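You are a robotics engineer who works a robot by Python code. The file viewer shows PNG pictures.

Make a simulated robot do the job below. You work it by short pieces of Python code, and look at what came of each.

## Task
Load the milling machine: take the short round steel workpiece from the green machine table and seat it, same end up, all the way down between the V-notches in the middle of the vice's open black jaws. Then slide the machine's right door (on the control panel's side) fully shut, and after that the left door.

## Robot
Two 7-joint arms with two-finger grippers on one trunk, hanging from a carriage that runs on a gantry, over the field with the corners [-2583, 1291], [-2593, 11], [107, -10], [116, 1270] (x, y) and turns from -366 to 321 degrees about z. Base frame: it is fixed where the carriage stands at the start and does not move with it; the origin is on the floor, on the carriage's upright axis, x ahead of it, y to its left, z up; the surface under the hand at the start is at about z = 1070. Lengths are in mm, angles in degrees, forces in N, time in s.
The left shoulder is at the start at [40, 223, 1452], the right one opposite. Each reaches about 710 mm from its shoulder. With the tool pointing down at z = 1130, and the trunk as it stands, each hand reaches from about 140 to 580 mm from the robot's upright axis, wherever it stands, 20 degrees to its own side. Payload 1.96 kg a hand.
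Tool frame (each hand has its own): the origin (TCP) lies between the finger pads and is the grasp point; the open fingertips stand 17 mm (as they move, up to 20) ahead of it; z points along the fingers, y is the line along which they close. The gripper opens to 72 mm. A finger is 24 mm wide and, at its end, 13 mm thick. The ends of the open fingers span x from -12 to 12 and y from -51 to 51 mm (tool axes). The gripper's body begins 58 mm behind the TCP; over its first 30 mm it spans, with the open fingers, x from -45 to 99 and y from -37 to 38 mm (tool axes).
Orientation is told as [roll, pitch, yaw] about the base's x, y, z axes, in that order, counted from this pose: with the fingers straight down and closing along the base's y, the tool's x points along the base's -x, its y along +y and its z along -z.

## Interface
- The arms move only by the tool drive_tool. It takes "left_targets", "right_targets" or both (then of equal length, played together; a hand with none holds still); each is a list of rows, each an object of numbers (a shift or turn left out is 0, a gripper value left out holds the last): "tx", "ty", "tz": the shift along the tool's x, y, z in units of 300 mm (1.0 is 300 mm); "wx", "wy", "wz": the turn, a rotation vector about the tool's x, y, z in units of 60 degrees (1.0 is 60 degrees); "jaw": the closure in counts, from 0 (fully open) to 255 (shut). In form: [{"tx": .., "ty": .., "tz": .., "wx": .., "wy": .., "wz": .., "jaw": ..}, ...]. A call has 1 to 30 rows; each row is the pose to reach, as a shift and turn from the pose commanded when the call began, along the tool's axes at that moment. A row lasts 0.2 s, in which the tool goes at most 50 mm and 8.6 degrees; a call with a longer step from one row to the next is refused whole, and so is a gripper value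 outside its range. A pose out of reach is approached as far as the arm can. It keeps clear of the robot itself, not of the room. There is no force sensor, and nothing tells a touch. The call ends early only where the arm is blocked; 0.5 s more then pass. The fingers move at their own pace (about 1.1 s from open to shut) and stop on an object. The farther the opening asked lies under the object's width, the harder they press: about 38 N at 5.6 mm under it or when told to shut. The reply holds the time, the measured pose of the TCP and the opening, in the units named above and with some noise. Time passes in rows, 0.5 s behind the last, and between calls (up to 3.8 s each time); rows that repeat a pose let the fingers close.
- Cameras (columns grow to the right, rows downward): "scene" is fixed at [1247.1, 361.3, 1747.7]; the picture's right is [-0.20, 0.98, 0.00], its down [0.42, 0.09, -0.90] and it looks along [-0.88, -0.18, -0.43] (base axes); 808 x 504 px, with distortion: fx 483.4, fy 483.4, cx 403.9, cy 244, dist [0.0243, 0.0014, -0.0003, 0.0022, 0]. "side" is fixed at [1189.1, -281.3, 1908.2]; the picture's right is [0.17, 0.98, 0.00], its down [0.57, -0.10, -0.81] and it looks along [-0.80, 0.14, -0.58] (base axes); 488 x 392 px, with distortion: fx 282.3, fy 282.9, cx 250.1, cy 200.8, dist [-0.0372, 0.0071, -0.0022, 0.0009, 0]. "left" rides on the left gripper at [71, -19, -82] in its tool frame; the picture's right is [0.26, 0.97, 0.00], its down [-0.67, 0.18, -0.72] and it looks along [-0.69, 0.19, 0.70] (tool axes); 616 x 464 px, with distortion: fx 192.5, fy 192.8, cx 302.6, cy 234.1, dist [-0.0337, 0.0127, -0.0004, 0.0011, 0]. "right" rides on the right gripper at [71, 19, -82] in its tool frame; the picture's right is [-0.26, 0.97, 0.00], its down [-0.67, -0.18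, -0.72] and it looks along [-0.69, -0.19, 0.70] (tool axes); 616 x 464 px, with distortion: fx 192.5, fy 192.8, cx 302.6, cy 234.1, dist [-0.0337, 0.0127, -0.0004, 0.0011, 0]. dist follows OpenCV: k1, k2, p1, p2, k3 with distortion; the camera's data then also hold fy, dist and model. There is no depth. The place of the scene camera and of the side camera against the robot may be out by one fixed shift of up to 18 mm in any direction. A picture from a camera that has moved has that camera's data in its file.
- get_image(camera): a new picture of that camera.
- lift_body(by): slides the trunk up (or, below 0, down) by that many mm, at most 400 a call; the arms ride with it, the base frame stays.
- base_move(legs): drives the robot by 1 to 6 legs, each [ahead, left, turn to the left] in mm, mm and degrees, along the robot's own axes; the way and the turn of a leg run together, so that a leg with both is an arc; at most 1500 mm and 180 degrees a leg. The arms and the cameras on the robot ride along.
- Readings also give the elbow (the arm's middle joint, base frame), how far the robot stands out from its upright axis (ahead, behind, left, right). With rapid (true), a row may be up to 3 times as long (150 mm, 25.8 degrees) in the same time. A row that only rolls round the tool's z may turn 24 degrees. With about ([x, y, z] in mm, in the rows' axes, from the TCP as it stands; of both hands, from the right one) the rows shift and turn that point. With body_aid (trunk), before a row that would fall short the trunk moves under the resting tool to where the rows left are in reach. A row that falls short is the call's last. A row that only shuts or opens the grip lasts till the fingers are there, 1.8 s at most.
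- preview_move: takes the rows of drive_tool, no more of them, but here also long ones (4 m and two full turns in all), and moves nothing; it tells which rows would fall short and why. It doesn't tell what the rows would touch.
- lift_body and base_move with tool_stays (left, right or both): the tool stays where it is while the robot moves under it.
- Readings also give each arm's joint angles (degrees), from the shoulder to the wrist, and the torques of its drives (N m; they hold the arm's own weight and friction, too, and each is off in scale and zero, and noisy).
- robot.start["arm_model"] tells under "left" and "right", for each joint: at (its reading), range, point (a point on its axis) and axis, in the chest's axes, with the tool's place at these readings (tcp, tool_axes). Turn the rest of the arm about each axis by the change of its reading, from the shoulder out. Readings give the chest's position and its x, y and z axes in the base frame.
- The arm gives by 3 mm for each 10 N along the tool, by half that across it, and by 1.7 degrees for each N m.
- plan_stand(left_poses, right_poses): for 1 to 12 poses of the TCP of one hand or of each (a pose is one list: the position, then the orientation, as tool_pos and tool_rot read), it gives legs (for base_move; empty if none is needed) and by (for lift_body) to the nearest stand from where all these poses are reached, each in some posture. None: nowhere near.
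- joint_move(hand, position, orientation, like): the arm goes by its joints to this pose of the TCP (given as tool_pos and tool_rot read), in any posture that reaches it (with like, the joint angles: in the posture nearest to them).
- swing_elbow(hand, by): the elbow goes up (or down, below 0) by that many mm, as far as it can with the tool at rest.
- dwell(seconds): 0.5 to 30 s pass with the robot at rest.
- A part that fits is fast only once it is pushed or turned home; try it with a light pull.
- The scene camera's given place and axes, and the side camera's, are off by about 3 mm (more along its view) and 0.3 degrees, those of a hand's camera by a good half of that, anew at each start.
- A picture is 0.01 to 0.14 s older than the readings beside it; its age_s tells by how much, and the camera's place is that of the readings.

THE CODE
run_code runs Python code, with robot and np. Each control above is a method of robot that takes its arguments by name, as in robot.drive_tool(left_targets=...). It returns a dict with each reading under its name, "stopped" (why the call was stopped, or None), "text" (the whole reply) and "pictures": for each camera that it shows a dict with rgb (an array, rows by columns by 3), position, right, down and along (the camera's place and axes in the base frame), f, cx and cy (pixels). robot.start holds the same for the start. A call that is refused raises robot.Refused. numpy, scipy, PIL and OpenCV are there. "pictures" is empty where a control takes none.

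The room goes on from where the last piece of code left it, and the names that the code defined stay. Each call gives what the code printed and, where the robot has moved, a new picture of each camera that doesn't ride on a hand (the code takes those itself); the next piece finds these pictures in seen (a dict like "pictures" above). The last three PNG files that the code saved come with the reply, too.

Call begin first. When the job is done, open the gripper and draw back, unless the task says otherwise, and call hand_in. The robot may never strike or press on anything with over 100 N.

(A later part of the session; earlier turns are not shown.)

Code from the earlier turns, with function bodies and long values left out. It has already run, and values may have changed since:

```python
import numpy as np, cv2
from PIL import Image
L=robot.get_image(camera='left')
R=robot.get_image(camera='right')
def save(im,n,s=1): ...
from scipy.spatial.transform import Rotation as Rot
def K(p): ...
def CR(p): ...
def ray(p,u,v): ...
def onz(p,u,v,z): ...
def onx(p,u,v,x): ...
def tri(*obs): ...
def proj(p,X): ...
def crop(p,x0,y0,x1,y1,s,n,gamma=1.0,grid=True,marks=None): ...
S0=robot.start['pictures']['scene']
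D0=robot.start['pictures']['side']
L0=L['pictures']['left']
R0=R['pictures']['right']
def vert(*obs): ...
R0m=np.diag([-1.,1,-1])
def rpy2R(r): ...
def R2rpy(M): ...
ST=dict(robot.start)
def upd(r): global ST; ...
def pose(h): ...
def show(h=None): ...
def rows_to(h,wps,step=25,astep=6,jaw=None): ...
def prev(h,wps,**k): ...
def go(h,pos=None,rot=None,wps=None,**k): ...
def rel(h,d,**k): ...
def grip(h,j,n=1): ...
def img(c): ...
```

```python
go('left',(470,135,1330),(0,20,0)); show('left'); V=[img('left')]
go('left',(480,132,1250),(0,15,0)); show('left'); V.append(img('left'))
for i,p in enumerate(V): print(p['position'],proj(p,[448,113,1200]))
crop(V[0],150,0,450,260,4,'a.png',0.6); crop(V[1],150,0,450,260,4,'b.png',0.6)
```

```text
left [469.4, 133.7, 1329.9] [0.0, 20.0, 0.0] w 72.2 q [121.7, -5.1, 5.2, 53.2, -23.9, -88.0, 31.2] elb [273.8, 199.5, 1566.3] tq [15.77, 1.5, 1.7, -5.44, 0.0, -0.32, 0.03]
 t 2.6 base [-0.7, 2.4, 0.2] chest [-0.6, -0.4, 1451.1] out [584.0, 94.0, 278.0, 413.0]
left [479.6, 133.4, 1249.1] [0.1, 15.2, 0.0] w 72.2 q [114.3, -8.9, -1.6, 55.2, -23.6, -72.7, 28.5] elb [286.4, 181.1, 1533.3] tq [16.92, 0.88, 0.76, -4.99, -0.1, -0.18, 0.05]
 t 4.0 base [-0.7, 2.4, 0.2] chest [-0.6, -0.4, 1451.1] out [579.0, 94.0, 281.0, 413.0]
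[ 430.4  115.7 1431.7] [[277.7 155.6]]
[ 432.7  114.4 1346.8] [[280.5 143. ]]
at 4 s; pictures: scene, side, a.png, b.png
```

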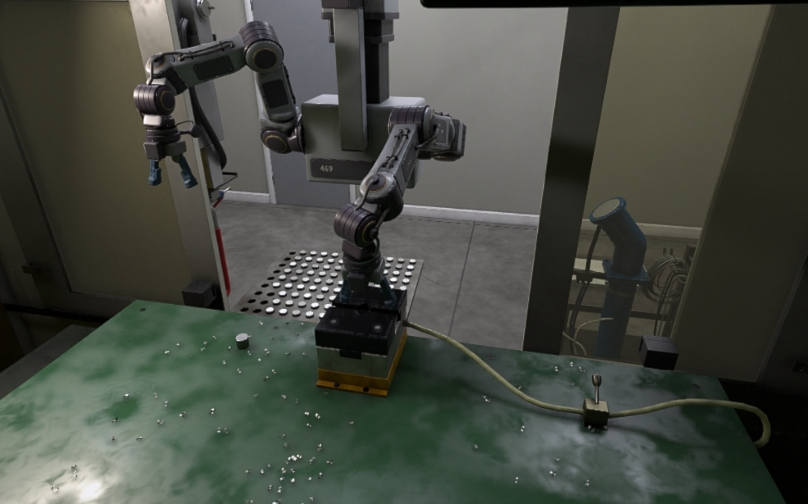

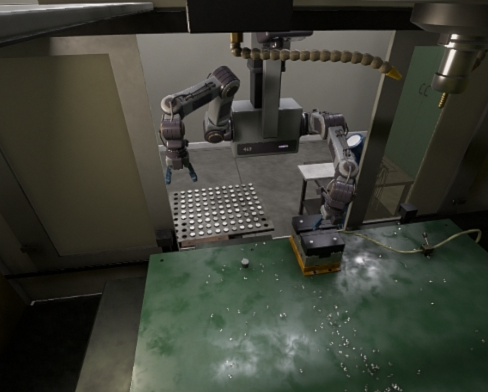

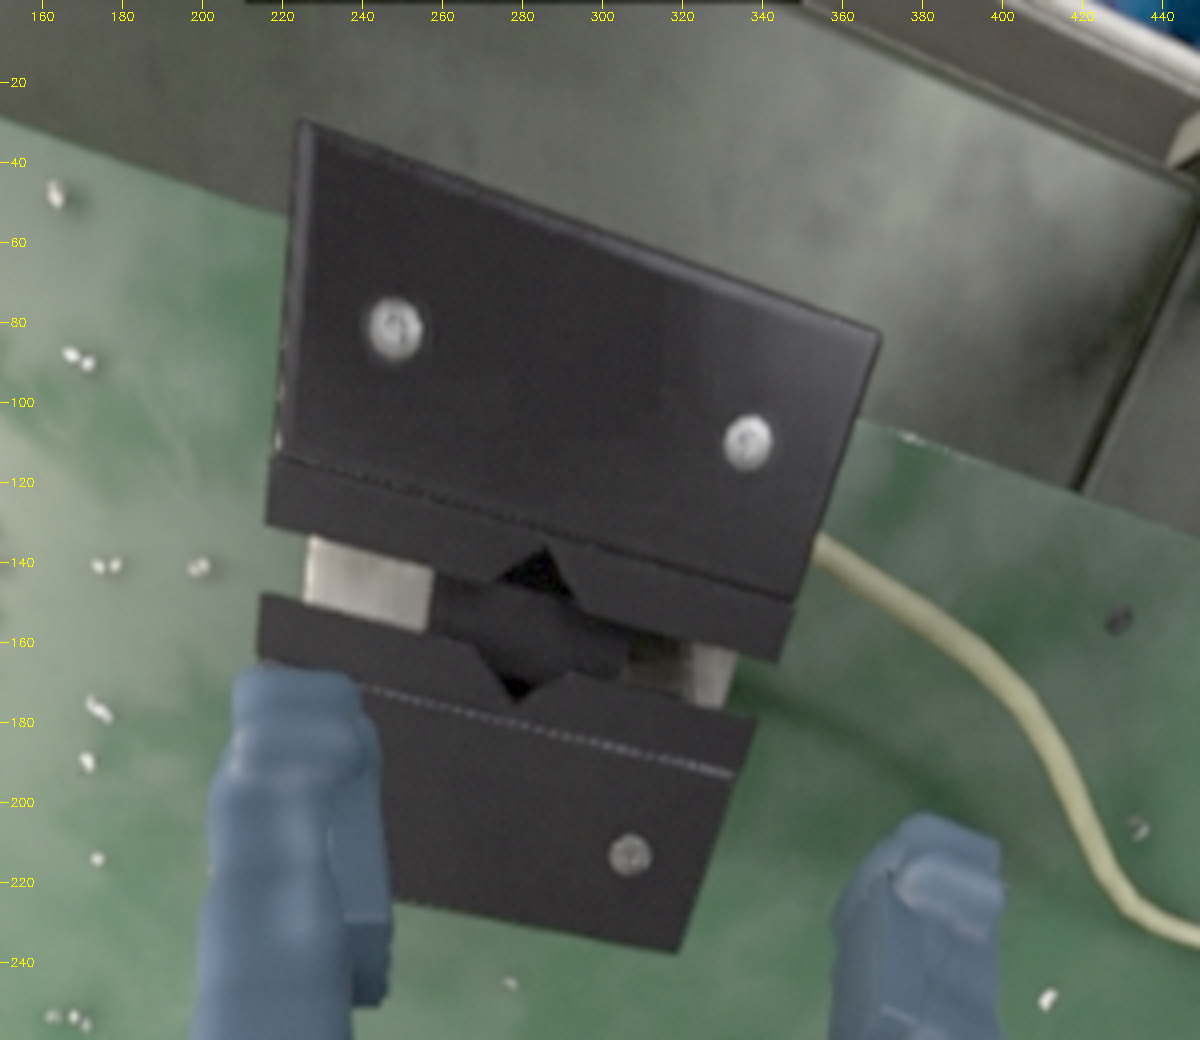

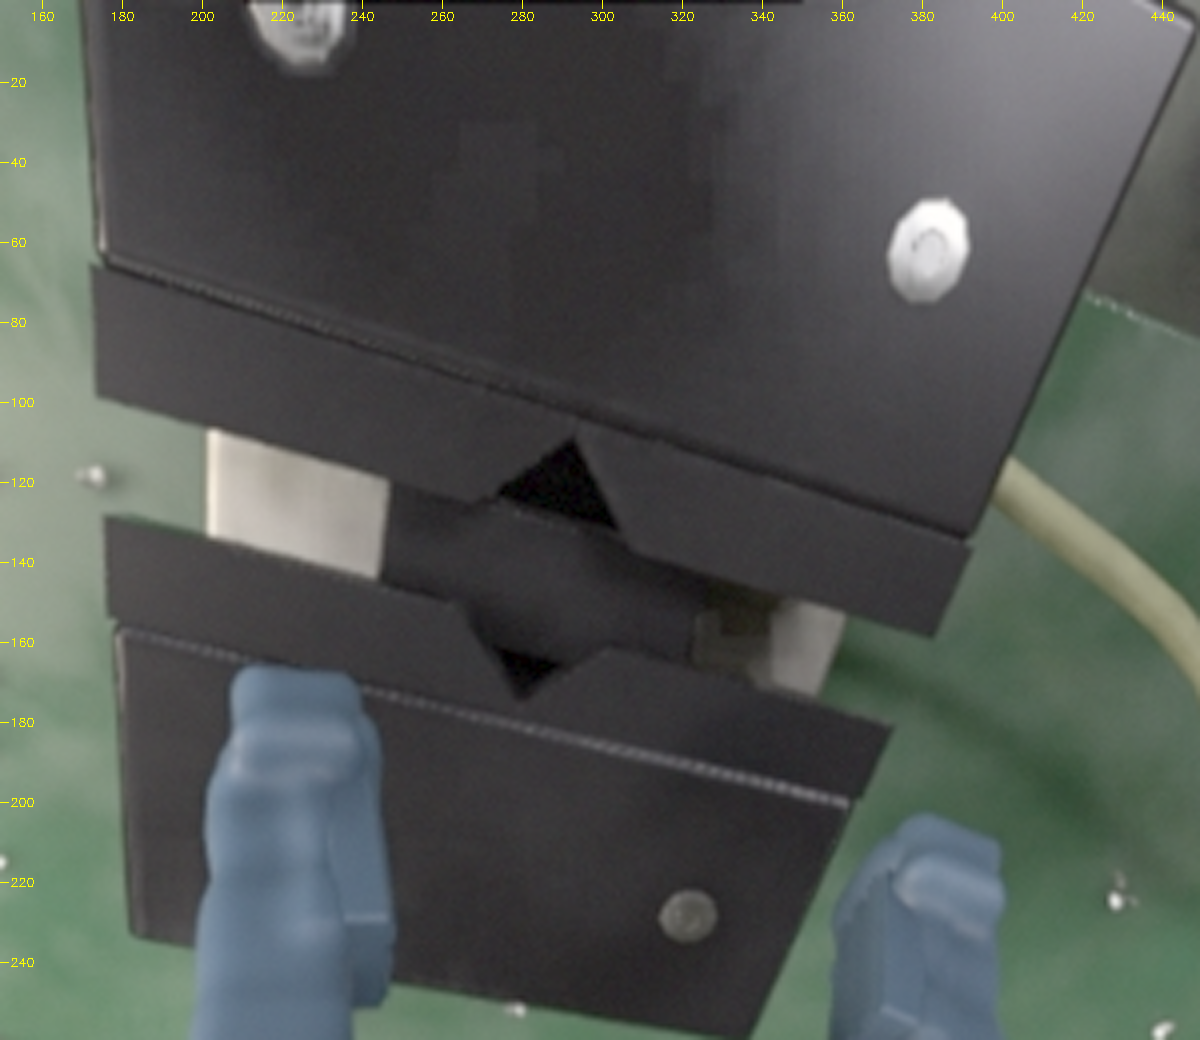

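```python
pts={'n-':[(216,130.3),(173.5,98.5),(115.5,104.5)],'n+':[(344,165),(382.8,159),None],'f-':[(214.8,147.5),(175.5,128.5),(120.9,117.9)],'f+':[(338.8,179.5),(373,181.8),None],'na':[(285.8,135.8),(293.3,108.3),(169.3,110.1)],'fa':[(278.8,175.5),(279.8,174.5),(175.3,140.3)]}
for k,v in pts.items():
    print(k,tri(*[(p,*uv) for p,uv in zip([V[0],V[1],L0],v) if uv]), onz(V[1],*v[1],1200))
go('left',(440,130,1250),(0,0,0)); V.append(img('left'))
go('left',(470,200,1250),(0,10,0)); V.append(img('left'))
go('left',(448,140,1250),(0,0,-60)); show('left'); V.append(img('left'))
for i,n in zip((2,3,4),'abc'):
    p=V[i]; u,v=proj(p,[448,113,1200])[0]; u=int(u);v=int(v); x0=max(0,u-120);y0=max(0,v-80)
    print(p['position'],x0,y0); crop(p,x0,y0,x0+240,y0+160,6,n+'.png',0.5)
```

```text
n- (array([ 438.7,   44.5, 1198.1]), [1.0, 0.9, 0.7]) [ 439.1   44.6 1200. ]
n+ (array([ 439.9,  191.2, 1195.6]), [0.3, 0.3]) [ 440.  189. 1200.]
f- (array([ 455.8,   44.2, 1197.2]), [0.9, 0.8, 0.6]) [ 455.7   44.7 1200. ]
f+ (array([ 457.2,  189. , 1200.4]), [0.4, 0.4]) [ 457.6  189.1 1200. ]
na (array([ 425.8,  117. , 1199.9]), [0.7, 0.1, 0.7]) [ 425.9  116.9 1200. ]
fa (array([ 468.7,  117.3, 1199.6]), [1.1, 0.9, 1.2]) [ 469.3  116.8 1200. ]
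left [449.2, 140.8, 1249.0] [0.1, 0.0, -60.1] w 72.2 q [132.6, -15.8, -3.5, 89.2, -17.5, -41.3, -39.0] elb [244.3, 150.7, 1603.3] tq [14.49, 1.73, -0.09, -4.04, 0.2, 0.08, 0.02]
 t 9.2 base [-0.7, 2.4, 0.2] chest [-0.4, 0.2, 1453.1] out [500.0, 94.0, 286.0, 413.0]
[ 369.2  111.1 1333.4] 159 99
[ 414.6  178.8 1342. ] 59 45
[ 396.8  192.3 1330.7] 157 118
at 9 s; pictures: scene, side, a.png, b.png, c.png
```

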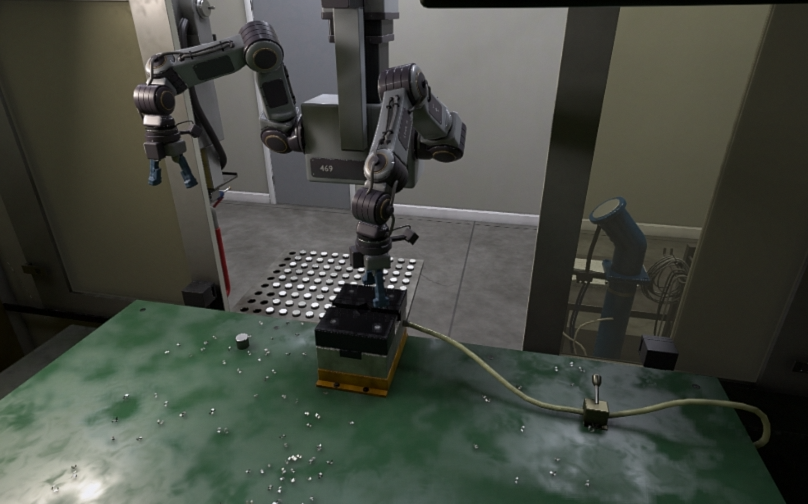

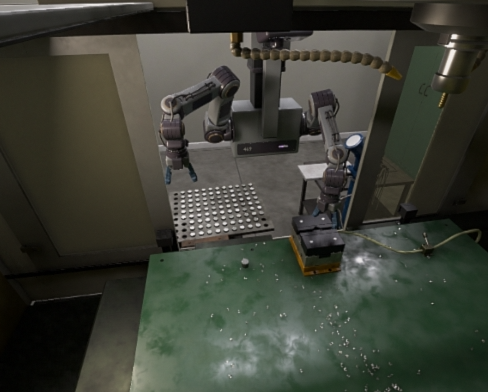

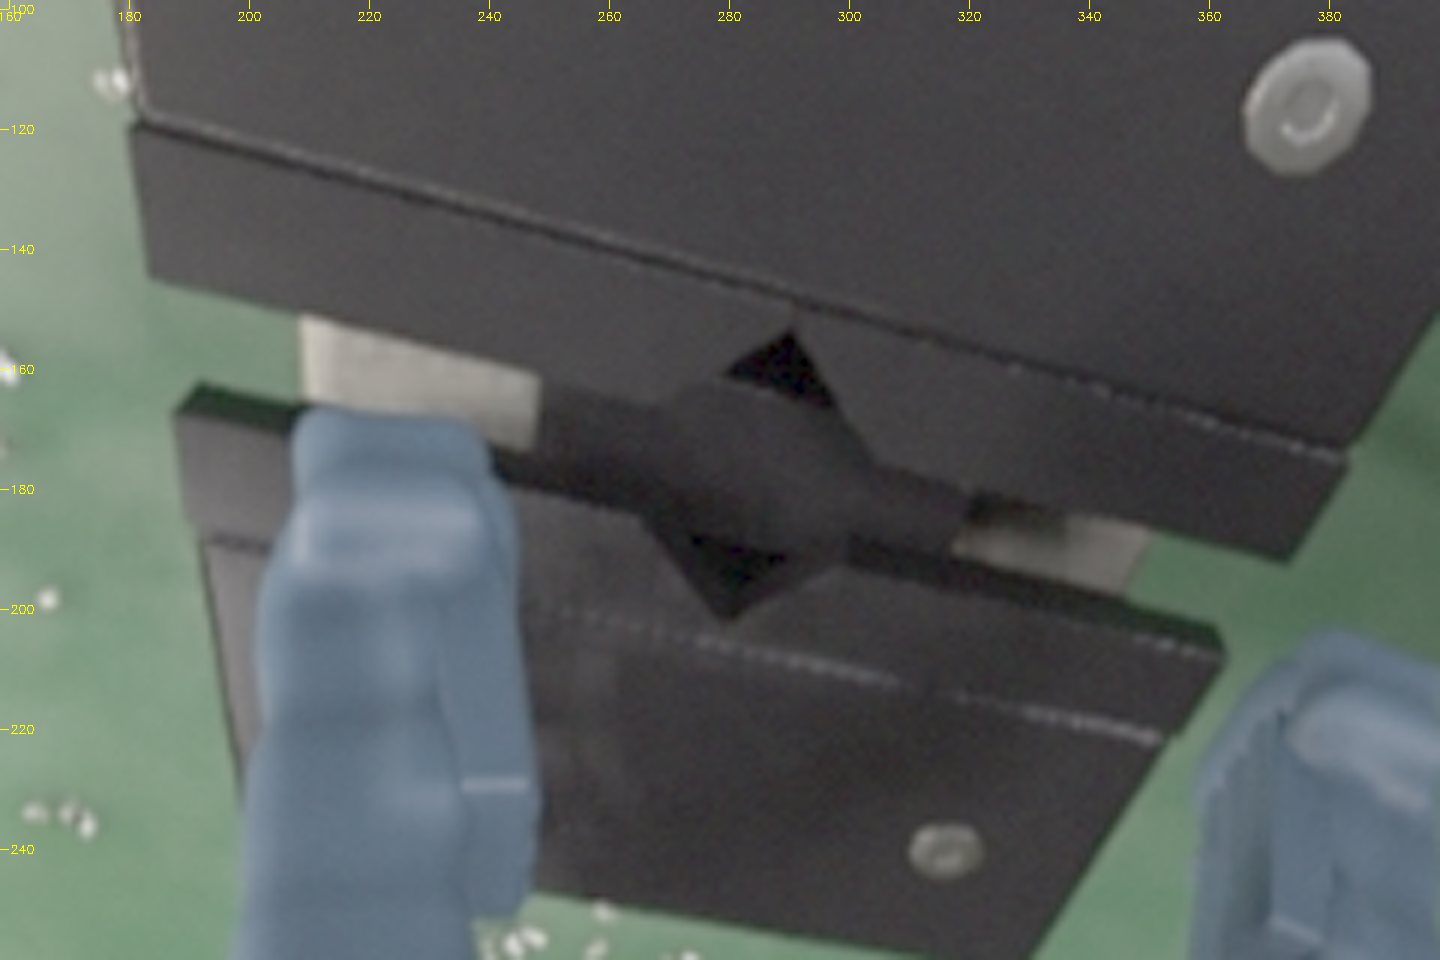

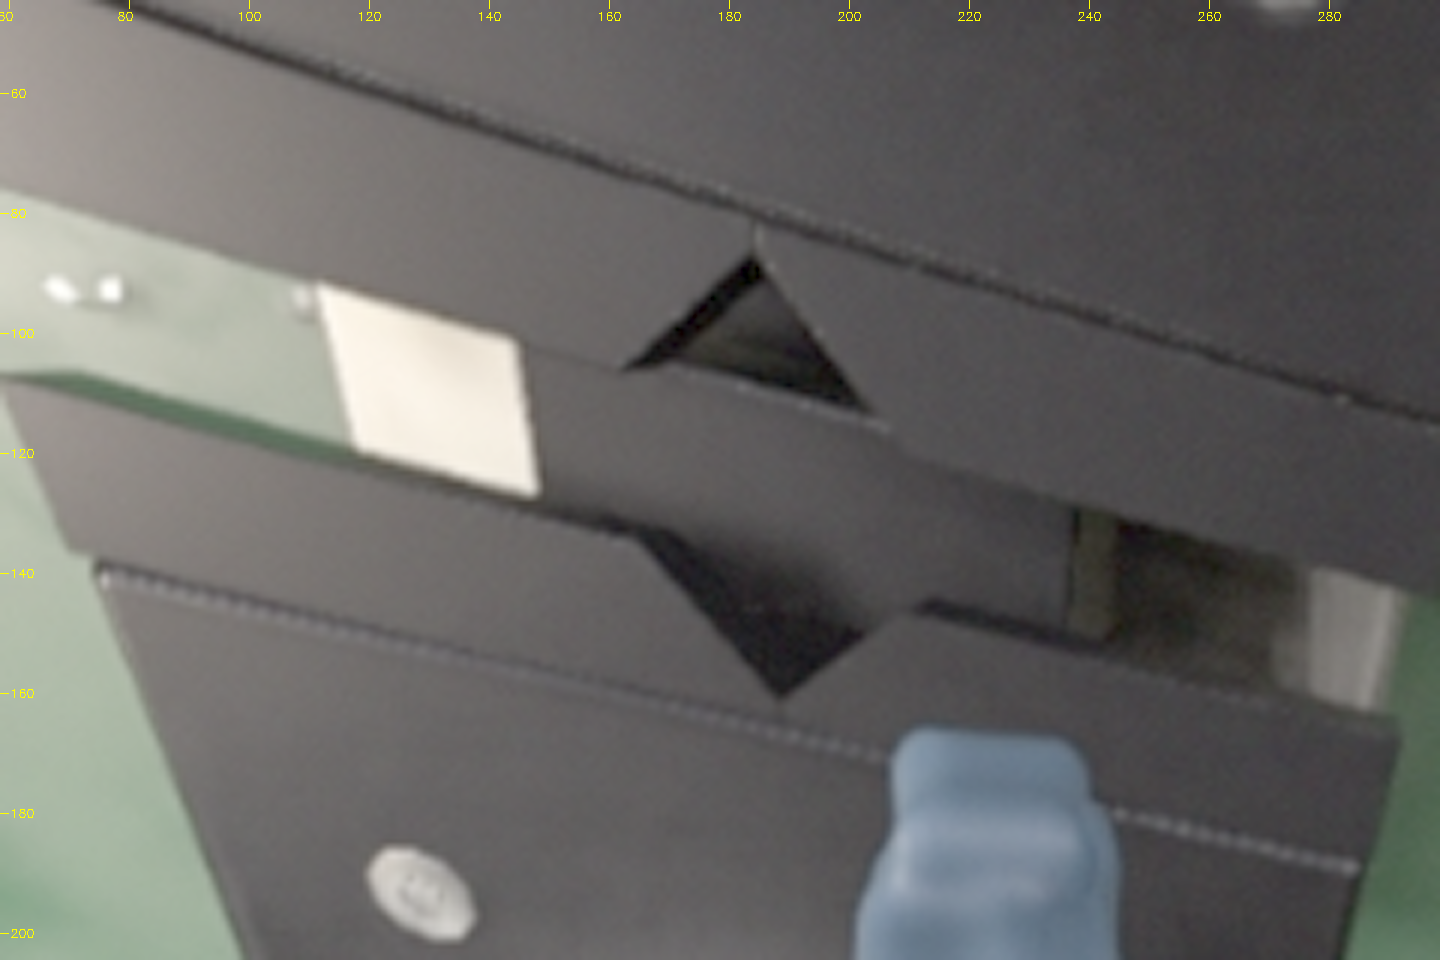

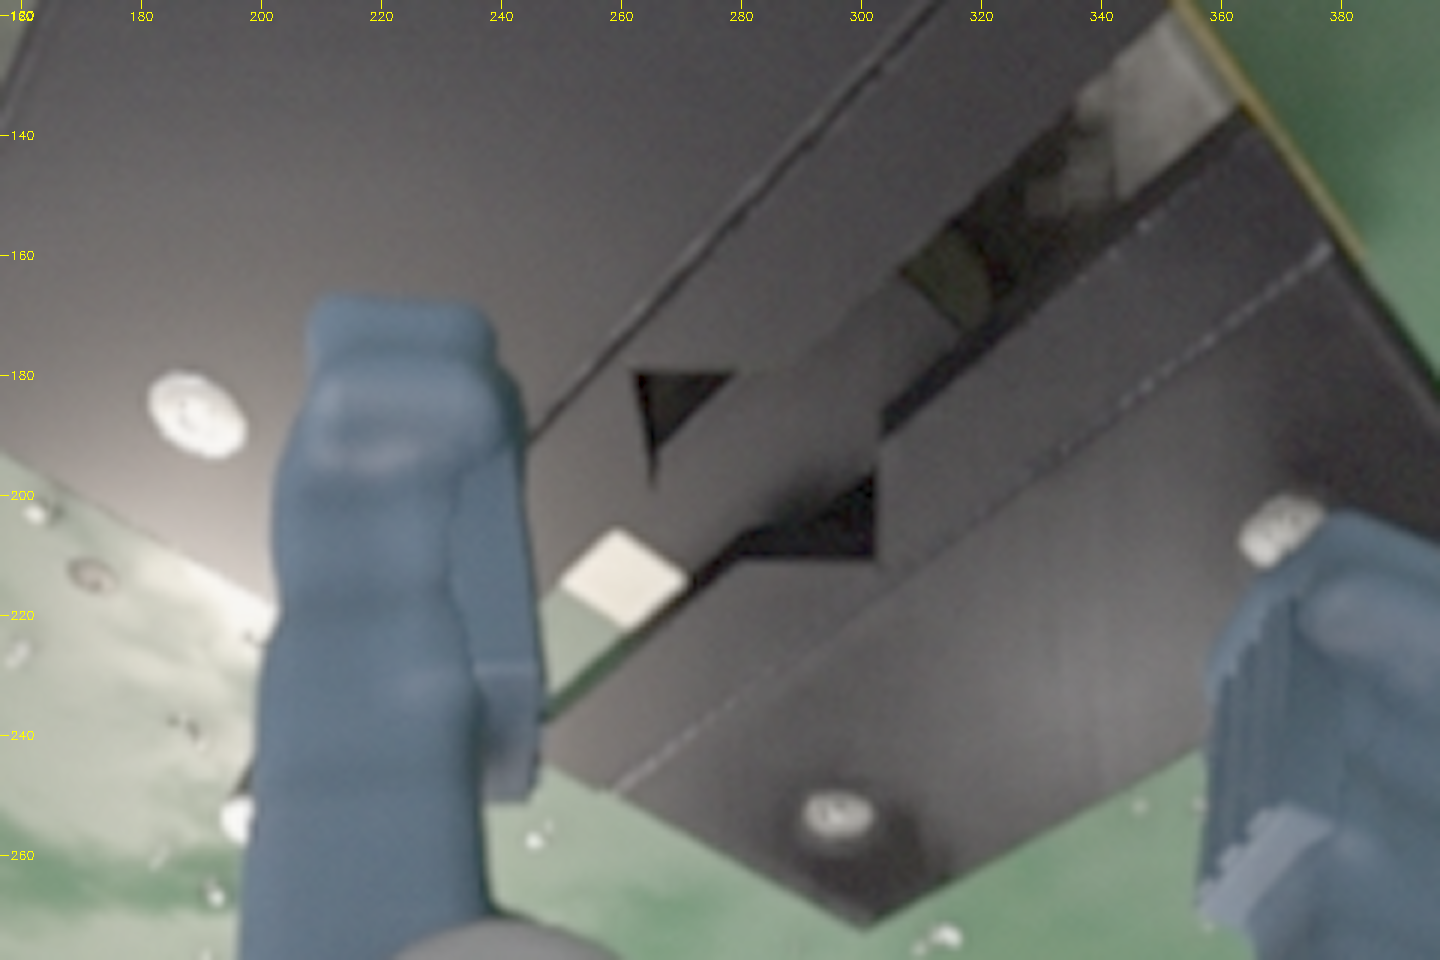

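```python
def c2(X,Y,x0,y0,s): return (X/s+x0-.5,Y/s+y0-.5)
o2=(159,99,6);o3=(59,45,6);o4=(157,118,6);o1=(150,0,4)
na=[(V[0],285.8,135.8),(V[1],293.3,108.3),(V[2],*c2(792,328,*o2)),(V[3],*c2(756,254,*o3)),(V[4],*c2(634,371,*o4))]
fa=[(V[0],278.8,175.5),(V[1],279.8,174.5),(V[2],*c2(729,622,*o2)),(V[3],*c2(781,699,*o3)),(V[4],*c2(876,560,*o4))]
print(tri(*na),tri(*fa))
print('f+',tri((V[1],373,181.8),(V[2],*c2(1226,660,*o2)),(V[3],*c2(1398,738,*o3))))
print('f- ',tri((V[1],175.5,128.5),(V[2],*c2(172,410,*o2))), 'plate bottom',onx(V[2],*c2(197,382,*o2),456.5),onx(V[2],*c2(1215,625,*o2),457))
print('notch corners',[onz(V[1],*c2(X,Y,*o1),1199.5) for X,Y in [(470,503),(632,549),(460,601),(607,647)]])
for z in (1194,1192,1190,1188,1186,1184):
    print(z,'edge-y',[round(onz(p,*uv,z)[1],1) for p,uv in [(V[1],c2(385,530,*o1)),(V[2],c2(538,410,*o2)),(V[3],c2(528,420,*o3)),(V[4],c2(652,553,*o4))]],
     'edge+y',[round(onz(p,*uv,z)[1],1) for p,uv in [(V[1],c2(697,630,*o1)),(V[2],c2(963,525,*o2)),(V[3],c2(1072,560,*o3)),(V[4],c2(930,300,*o4))]],
     'edge near x',[round(onz(p,*uv,z)[0],1) for p,uv in [(V[1],c2(558,513,*o1)),(V[2],c2(780,394,*o2)),(V[3],c2(780,388,*o3)),(V[4],c2(697,410,*o4))]])
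```

```text
(array([ 426.7,  117.4, 1199.6]), [0.4, 0.9, 0.5, 0.2, 1.9]) (array([ 469.6,  117.8, 1200.5]), [1.0, 1.1, 0.5, 0.3, 1.7])
f+ (array([ 457.2,  188.9, 1199.9]), [0.5, 0.1, 0.5])
f-  (array([ 455.8,   44.8, 1199.7]), [0.2, 0.2]) plate bottom [ 456.5   44.3 1190.8] [ 457.   189.  1191.5]
notch corners [array([ 439.6,  102.2, 1199.5]), array([ 439.7,  130.3, 1199.5]), array([ 455. ,  103. , 1199.5]), array([ 456.4,  130.1, 1199.5])]
1194 edge-y [np.float64(88.1), np.float64(88.2), np.float64(90.4), np.float64(91.9)] edge+y [np.float64(146.5), np.float64(146.1), np.float64(147.8), np.float64(148.9)] edge near x [np.float64(437.6), np.float64(437.3), np.float64(438.4), np.float64(439.5)]
1192 edge-y [np.float64(87.8), np.float64(87.9), np.float64(89.2), np.float64(90.5)] edge+y [np.float64(146.9), np.float64(146.6), np.float64(147.4), np.float64(148.2)] edge near x [np.float64(437.7), np.float64(438.2), np.float64(438.7), np.float64(440.1)]
1190 edge-y [np.float64(87.4), np.float64(87.5), np.float64(88.0), np.float64(89.0)] edge+y [np.float64(147.4), np.float64(147.1), np.float64(147.0), np.float64(147.6)] edge near x [np.float64(437.7), np.float64(439.2), np.float64(439.0), np.float64(440.7)]
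1188 edge-y [np.float64(87.1), np.float64(87.2), np.float64(86.8), np.float64(87.5)] edge+y [np.float64(147.8), np.float64(147.7), np.float64(146.5), np.float64(147.0)] edge near x [np.float64(437.8), np.float64(440.2), np.float64(439.4), np.float64(441.3)]
1186 edge-y [np.float64(86.8), np.float64(86.9), np.float64(85.6), np.float64(86.1)] edge+y [np.float64(148.2), np.float64(148.2), np.float64(146.1), np.float64(146.3)] edge near x [np.float64(437.9), np.float64(441.2), np.float64(439.7), np.float64(441.9)]
1184 edge-y [np.float64(86.4), np.float64(86.5), np.float64(84.4), np.float64(84.6)] edge+y [np.float64(148.6), np.float64(148.7), np.float64(145.7), np.float64(145.7)] edge near x [np.float64(437.9), np.float64(442.1), np.float64(440.0), np.float64(442.6)]
at 9 s; pictures: none, as the robot has not moved
```

```python
go('left',wps=[((440,170,1350),(0,0,-30)),((370,270,1420),(0,0,0))]); 
go('right',wps=[((420,-220,1300),(0,0,0)),((460,-175,1200),(0,0,0))]); W=[img('right')]
go('right',(480,-180,1135),(0,10,0)); W.append(img('right'))
go('right',(440,-175,1135),(0,0,0)); W.append(img('right')); show()
for i,n in zip((0,1,2),'abc'):
    p=W[i]; u,v=proj(p,[457,-169,1085])[0]; u=int(u);v=int(v); x0=max(0,u-60);y0=max(0,v-50)
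    print(p['position'],x0,y0); crop(p,x0,y0,x0+120,y0+100,8,n+'.png',0.8)
print(robot.plan_stand(right_poses=[[448,117,1260,0,0,0],[448,117,1220,0,0,0]])['text'])
```

```text
left [369.0, 268.9, 1420.3] [-0.2, -0.3, 0.1] w 72.2 q [168.6, 1.4, -8.5, 107.3, -1.0, -60.9, -7.6] elb [118.0, 230.5, 1700.7] tq [9.4, -1.34, 0.94, -5.37, 0.09, 0.08, 0.06]
right [439.1, -175.4, 1133.0] [0.0, -0.1, 0.1] w 71.8 q [114.0, -14.4, -9.9, 85.8, -16.9, -27.1, 17.0] elb [281.9, -161.0, 1528.0] tq [11.51, 0.6, -0.43, -3.18, 0.02, 0.05, 0.03]
 t 17.4 base [-0.7, 2.4, 0.2] chest [0.2, -0.3, 1450.9] out [485.0, 94.0, 322.0, 285.0]
[ 390.4 -154.6 1283.4] 246 88
[ 425.  -160.3 1228.6] 251 102
[ 369.3 -155.  1216.3] 253 143
legs: [[75.0, 75.0, 0.0]]
by: 0.0
at 17 s; pictures: scene, side, a.png, b.png, c.png
```

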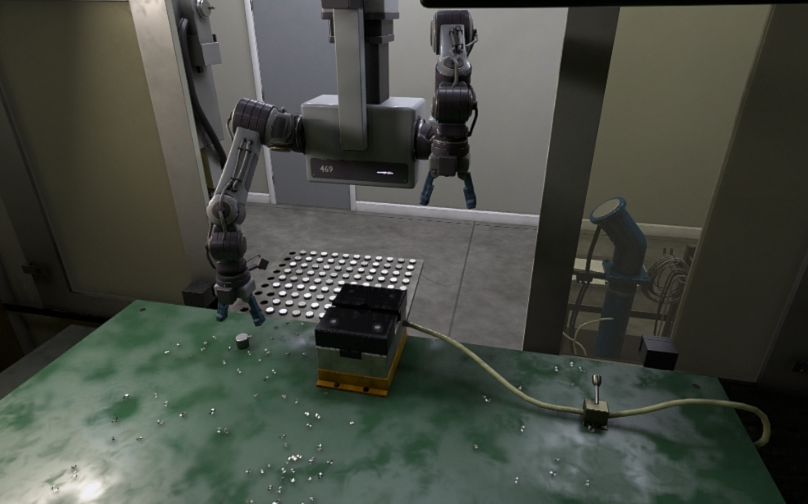

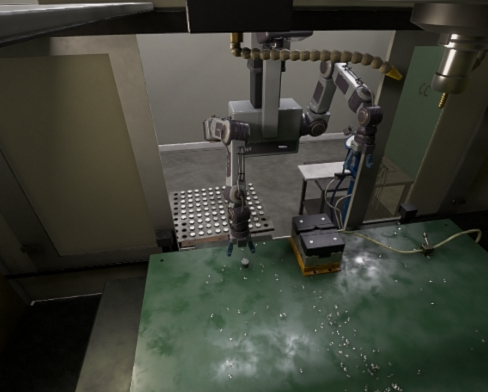

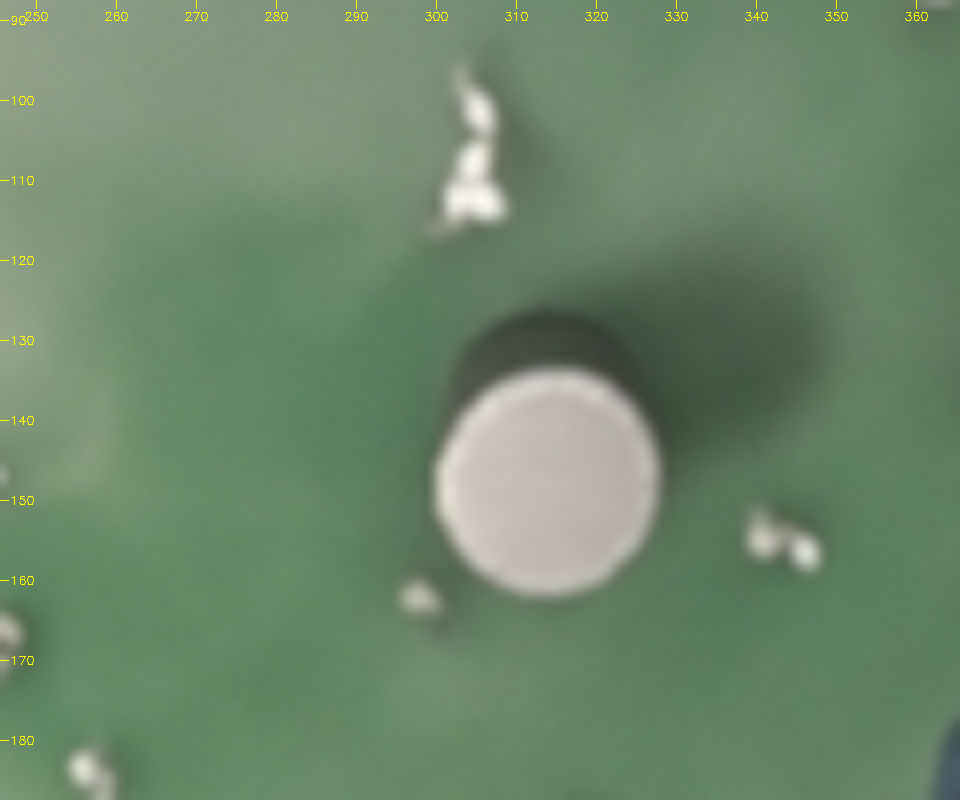

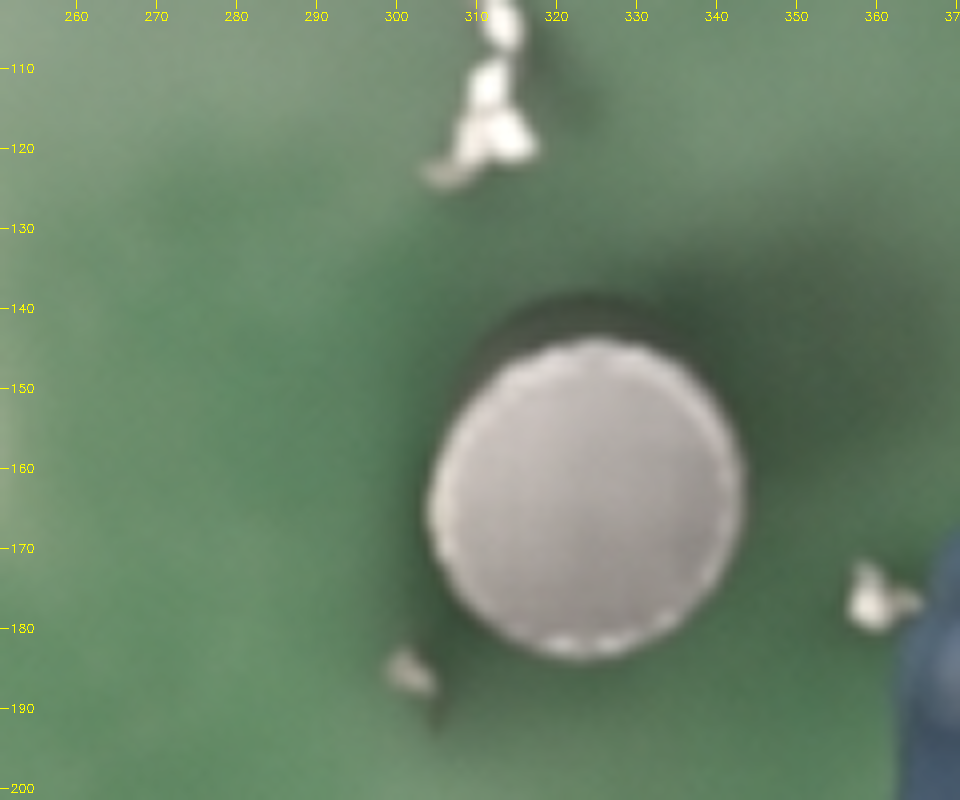

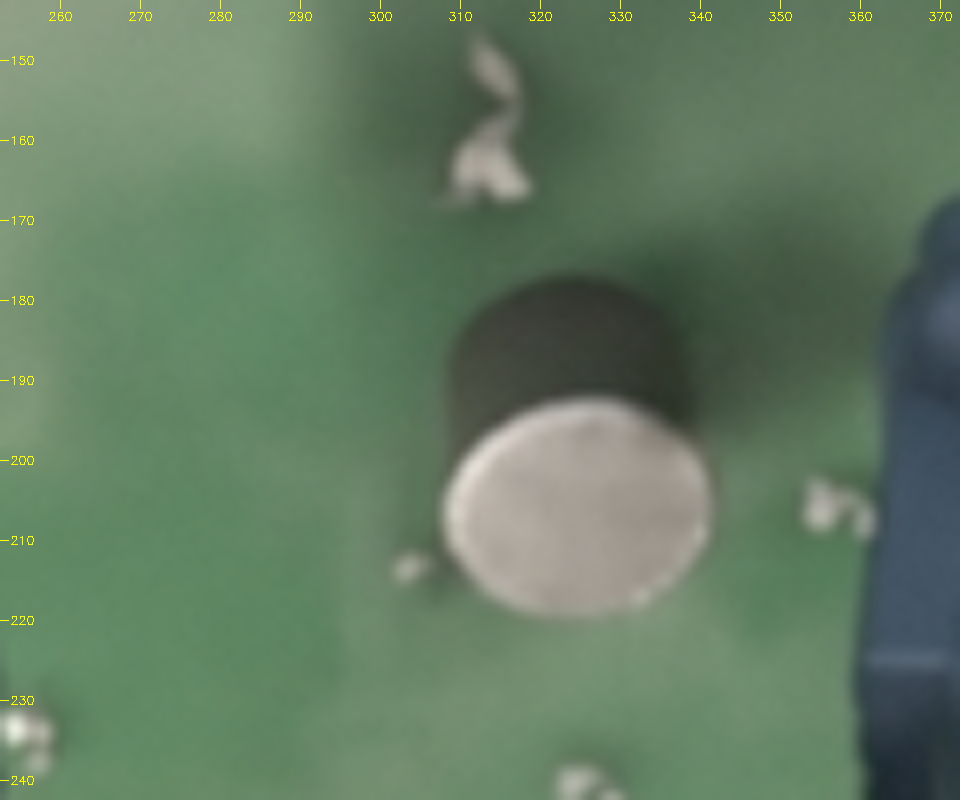

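```python
from scipy.optimize import least_squares
oo=[(246,88,8),(251,102,8),(253,143,8)]
rim=[[(435,487),(555,365),(660,475),(548,597),(470,403),(630,400),(465,560),(630,557)],
     [(427,512),(595,337),(747,490),(582,661),(480,392),(705,388),(470,615),(700,610)],
     [(444,510),(592,397),(713,508),(572,617),(490,432),(675,432),(482,585),(672,588)]]
bot=[[(550,309)],[(590,292)],[(578,273),(500,298),(655,303)]]
def res(x):
    r=[]
    for p,o,pts in zip(W,oo,rim):
        for X,Y in pts:
            P=onz(p,*c2(X,Y,*o),x[2]); r.append(np.hypot(*(P[:2]-x[:2]))-x[3])
    for p,o,pts in zip(W,oo,bot):
        for X,Y in pts:
            P=onz(p,*c2(X,Y,*o),x[4]); r.append(np.hypot(*(P[:2]-x[:2]))-x[3])
    return r
s=least_squares(res,[457,-169,1095,13,1070]); print(s.x,np.round(s.fun,1))
print('chip',tri((W[0],*c2(418,598,*oo[0])),(W[1],*c2(408,670,*oo[1])),(W[2],*c2(409,568,*oo[2]))))
print('chip',tri((W[0],*c2(763,539,*oo[0])),(W[1],*c2(868,603,*oo[1])),(W[2],*c2(823,512,*oo[2]))))
```

```text
[ 464.7 -162.5 1094.8   13.5 1072.2] [ 1.1  0.3 -0.9  0.4  0.7 -0.6  0.7 -0.5 -0.3  0.2  0.4 -0.1 -0.5  0.2 -0.3  0.3 -0.5  0.3  0.1 -0.2 -0.2 -0.3 -0.9  0.7 -0.3 -0.1  0.4 -0.5  0.5]
chip (array([ 482.2, -184.3, 1075.6]), [1.0, 0.7, 0.2])
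chip (array([ 485.8, -137. , 1076.5]), [0.7, 0.1, 0.7])
at 17 s; pictures: none, as the robot has not moved
```

```python
def fine(h,pos,rot=(0,0,0),n=2,tol=0.7,**k):
    for i in range(n):
        go(h,pos,rot,**k)
        if np.linalg.norm(pose(h)[0]-pos)<tol: break
go('right',(464.7,-162.5,1130),(0,0,0)); grip('right',105); show('right')
fine('right',(464.7,-162.5,1120),step=8); show('right')
p=img('right'); W.append(p)
P,M=pose('right')
crop(p,200,120,440,320,5,'a.png',0.7,marks=proj(p,[[464.7,-162.5,1094.8],P,P+M@[0,0,20]]))
```

```text
right [465.3, -163.5, 1131.6] [0.1, 0.1, 0.2] w 42.0 q [110.1, -12.6, -6.6, 75.9, -12.8, -33.4, 16.6] elb [291.0, -167.8, 1514.6] tq [11.98, 0.94, -0.02, -3.7, -0.1, 0.04, 0.06]
 t 19.1 base [-0.7, 2.4, 0.2] chest [0.2, -0.3, 1451.1] out [510.0, 94.0, 322.0, 283.0]
right [464.9, -163.0, 1119.9] [-0.3, 0.0, 0.0] w 42.0 q [108.1, -12.8, -6.8, 74.7, -12.1, -32.8, 16.7] elb [293.3, -167.2, 1506.2] tq [12.33, 0.67, -0.36, -3.63, 0.05, 0.06, 0.0]
 t 20.7 base [-0.7, 2.4, 0.2] chest [0.2, -0.3, 1451.1] out [510.0, 94.0, 322.0, 284.0]
at 21 s; pictures: scene, side, a.png
```

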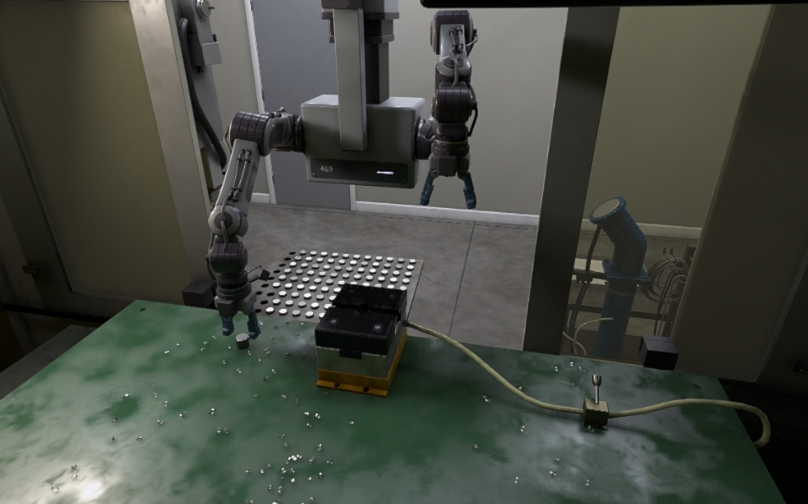

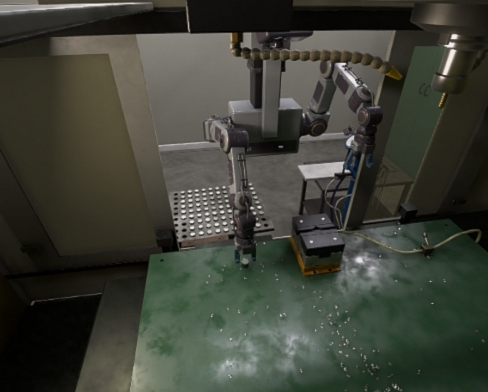

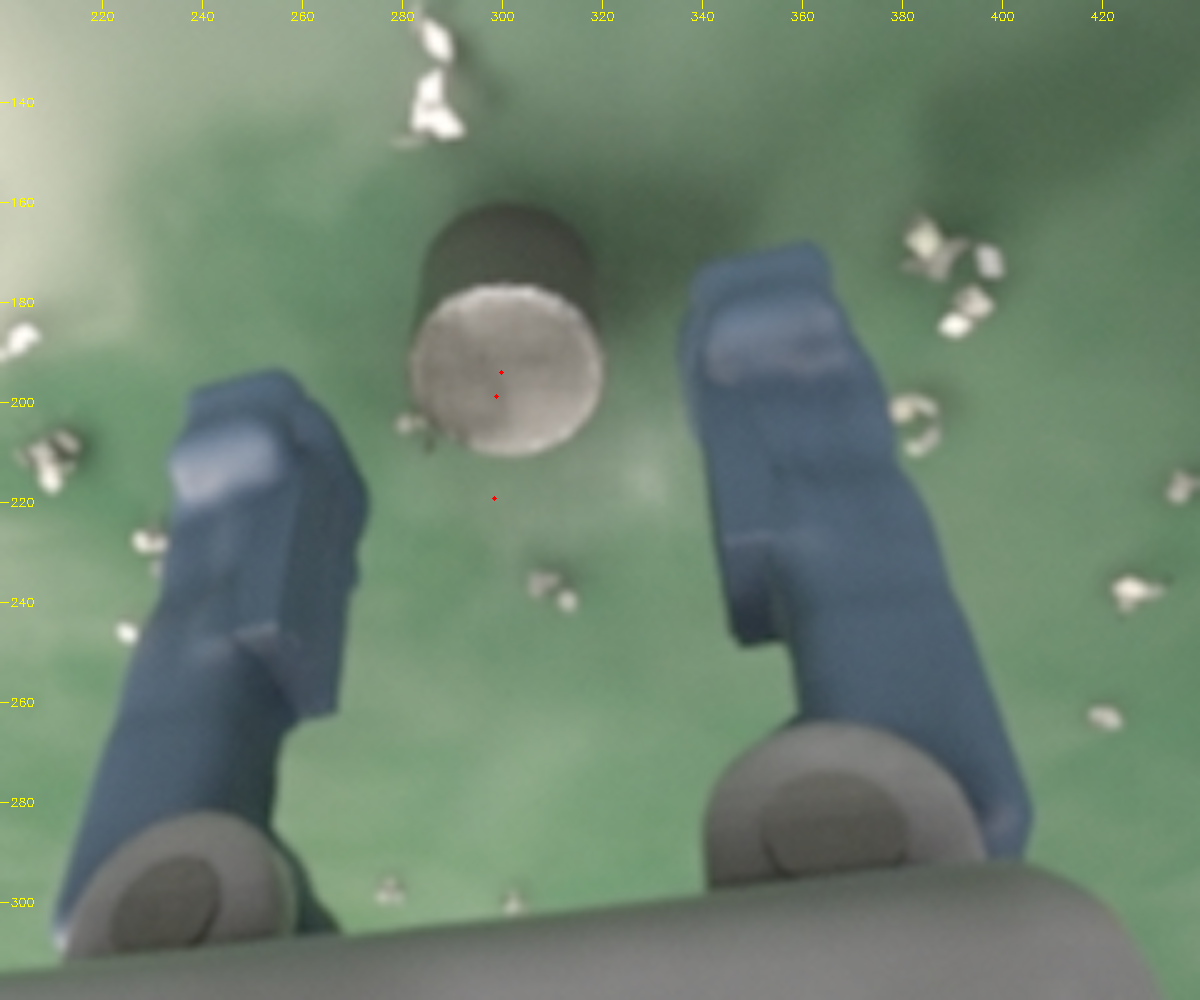

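```python
def ontool(p,h,u,v,ax,val,PM=None):
    P,M=PM or pose(h); o,d=ray(p,u,v); o=M.T@(o-P); d=M.T@d; return o+d*(val-o[ax])/d[ax]
for X,Y in [(725,545),(708,385),(697,268),(820,243),(278,625),(297,440),(285,370),(192,390)]:
    print((X,Y),ontool(p,'right',*c2(X,Y,200,120,5),0,11))
# view the right hand's fingers from the scene camera too
crop(seen['scene'],205,285,285,365,10,'a.png',0.7,marks=proj(seen['scene'],[[464.7,-162.5,1094.8],P]))
```

```text
(725, 545) [ 11.   23.8 -25.2]
(708, 385) [11.  25.6 -2.5]
(697, 268) [11.  27.6 20.5]
(820, 243) [11.  41.6 19.5]
(278, 625) [ 11.  -17.5 -24.5]
(297, 440) [ 11.  -20.6   4.4]
(285, 370) [ 11.  -25.   20.3]
(192, 390) [ 11.  -38.4  21.1]
at 21 s; pictures: a.png
```

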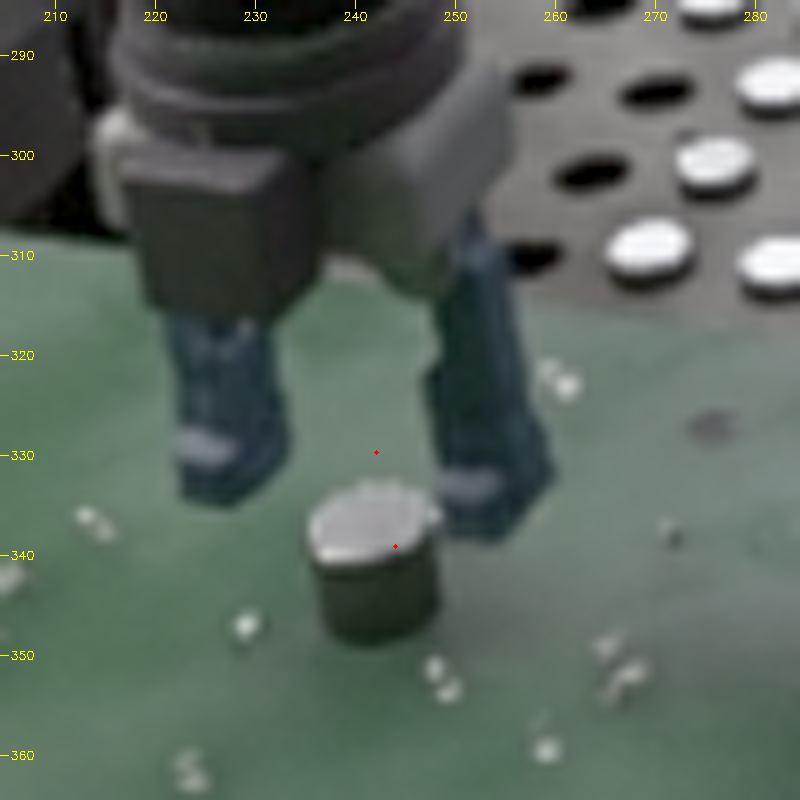

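```python
fine('right',(464.7,-163.5,1104),step=6); show('right')
p1=img('right')
grip('right',145); show('right')
grip('right',255); show('right')
p=img('right'); G0=p; PG=pose('right')
crop(p1,200,120,440,320,4,'a.png',0.7); crop(p,200,120,440,320,5,'b.png',0.7)
```

```text
right [464.9, -164.0, 1103.8] [0.0, -0.2, 0.1] w 42.0 q [105.0, -12.3, -7.1, 72.4, -11.7, -31.6, 16.2] elb [293.6, -171.9, 1492.8] tq [12.3, 0.34, -0.1, -3.76, -0.11, 0.12, 0.03]
 t 22.2 base [-0.7, 2.4, 0.2] chest [0.2, -0.3, 1451.1] out [510.0, 94.0, 322.0, 283.0]
right [464.7, -164.0, 1103.7] [0.0, -0.2, 0.1] w 31.0 q [105.0, -12.3, -7.1, 72.5, -11.7, -31.6, 16.2] elb [293.6, -171.9, 1492.8] tq [11.94, 0.74, -0.05, -3.98, -0.03, 0.02, 0.07]
 t 22.8 base [-0.7, 2.4, 0.2] chest [0.2, -0.3, 1451.1] out [510.0, 94.0, 322.0, 283.0]
right [464.7, -164.0, 1103.7] [0.1, -0.2, 0.1] w 26.8 q [105.0, -12.2, -7.1, 72.5, -11.8, -31.6, 16.2] elb [293.6, -171.9, 1492.8] tq [11.87, 0.94, -0.3, -3.78, -0.04, 0.02, 0.07]
 t 23.8 base [-0.7, 2.4, 0.2] chest [0.2, -0.3, 1451.1] out [510.0, 94.0, 322.0, 283.0]
at 24 s; pictures: scene, side, a.png, b.png
```

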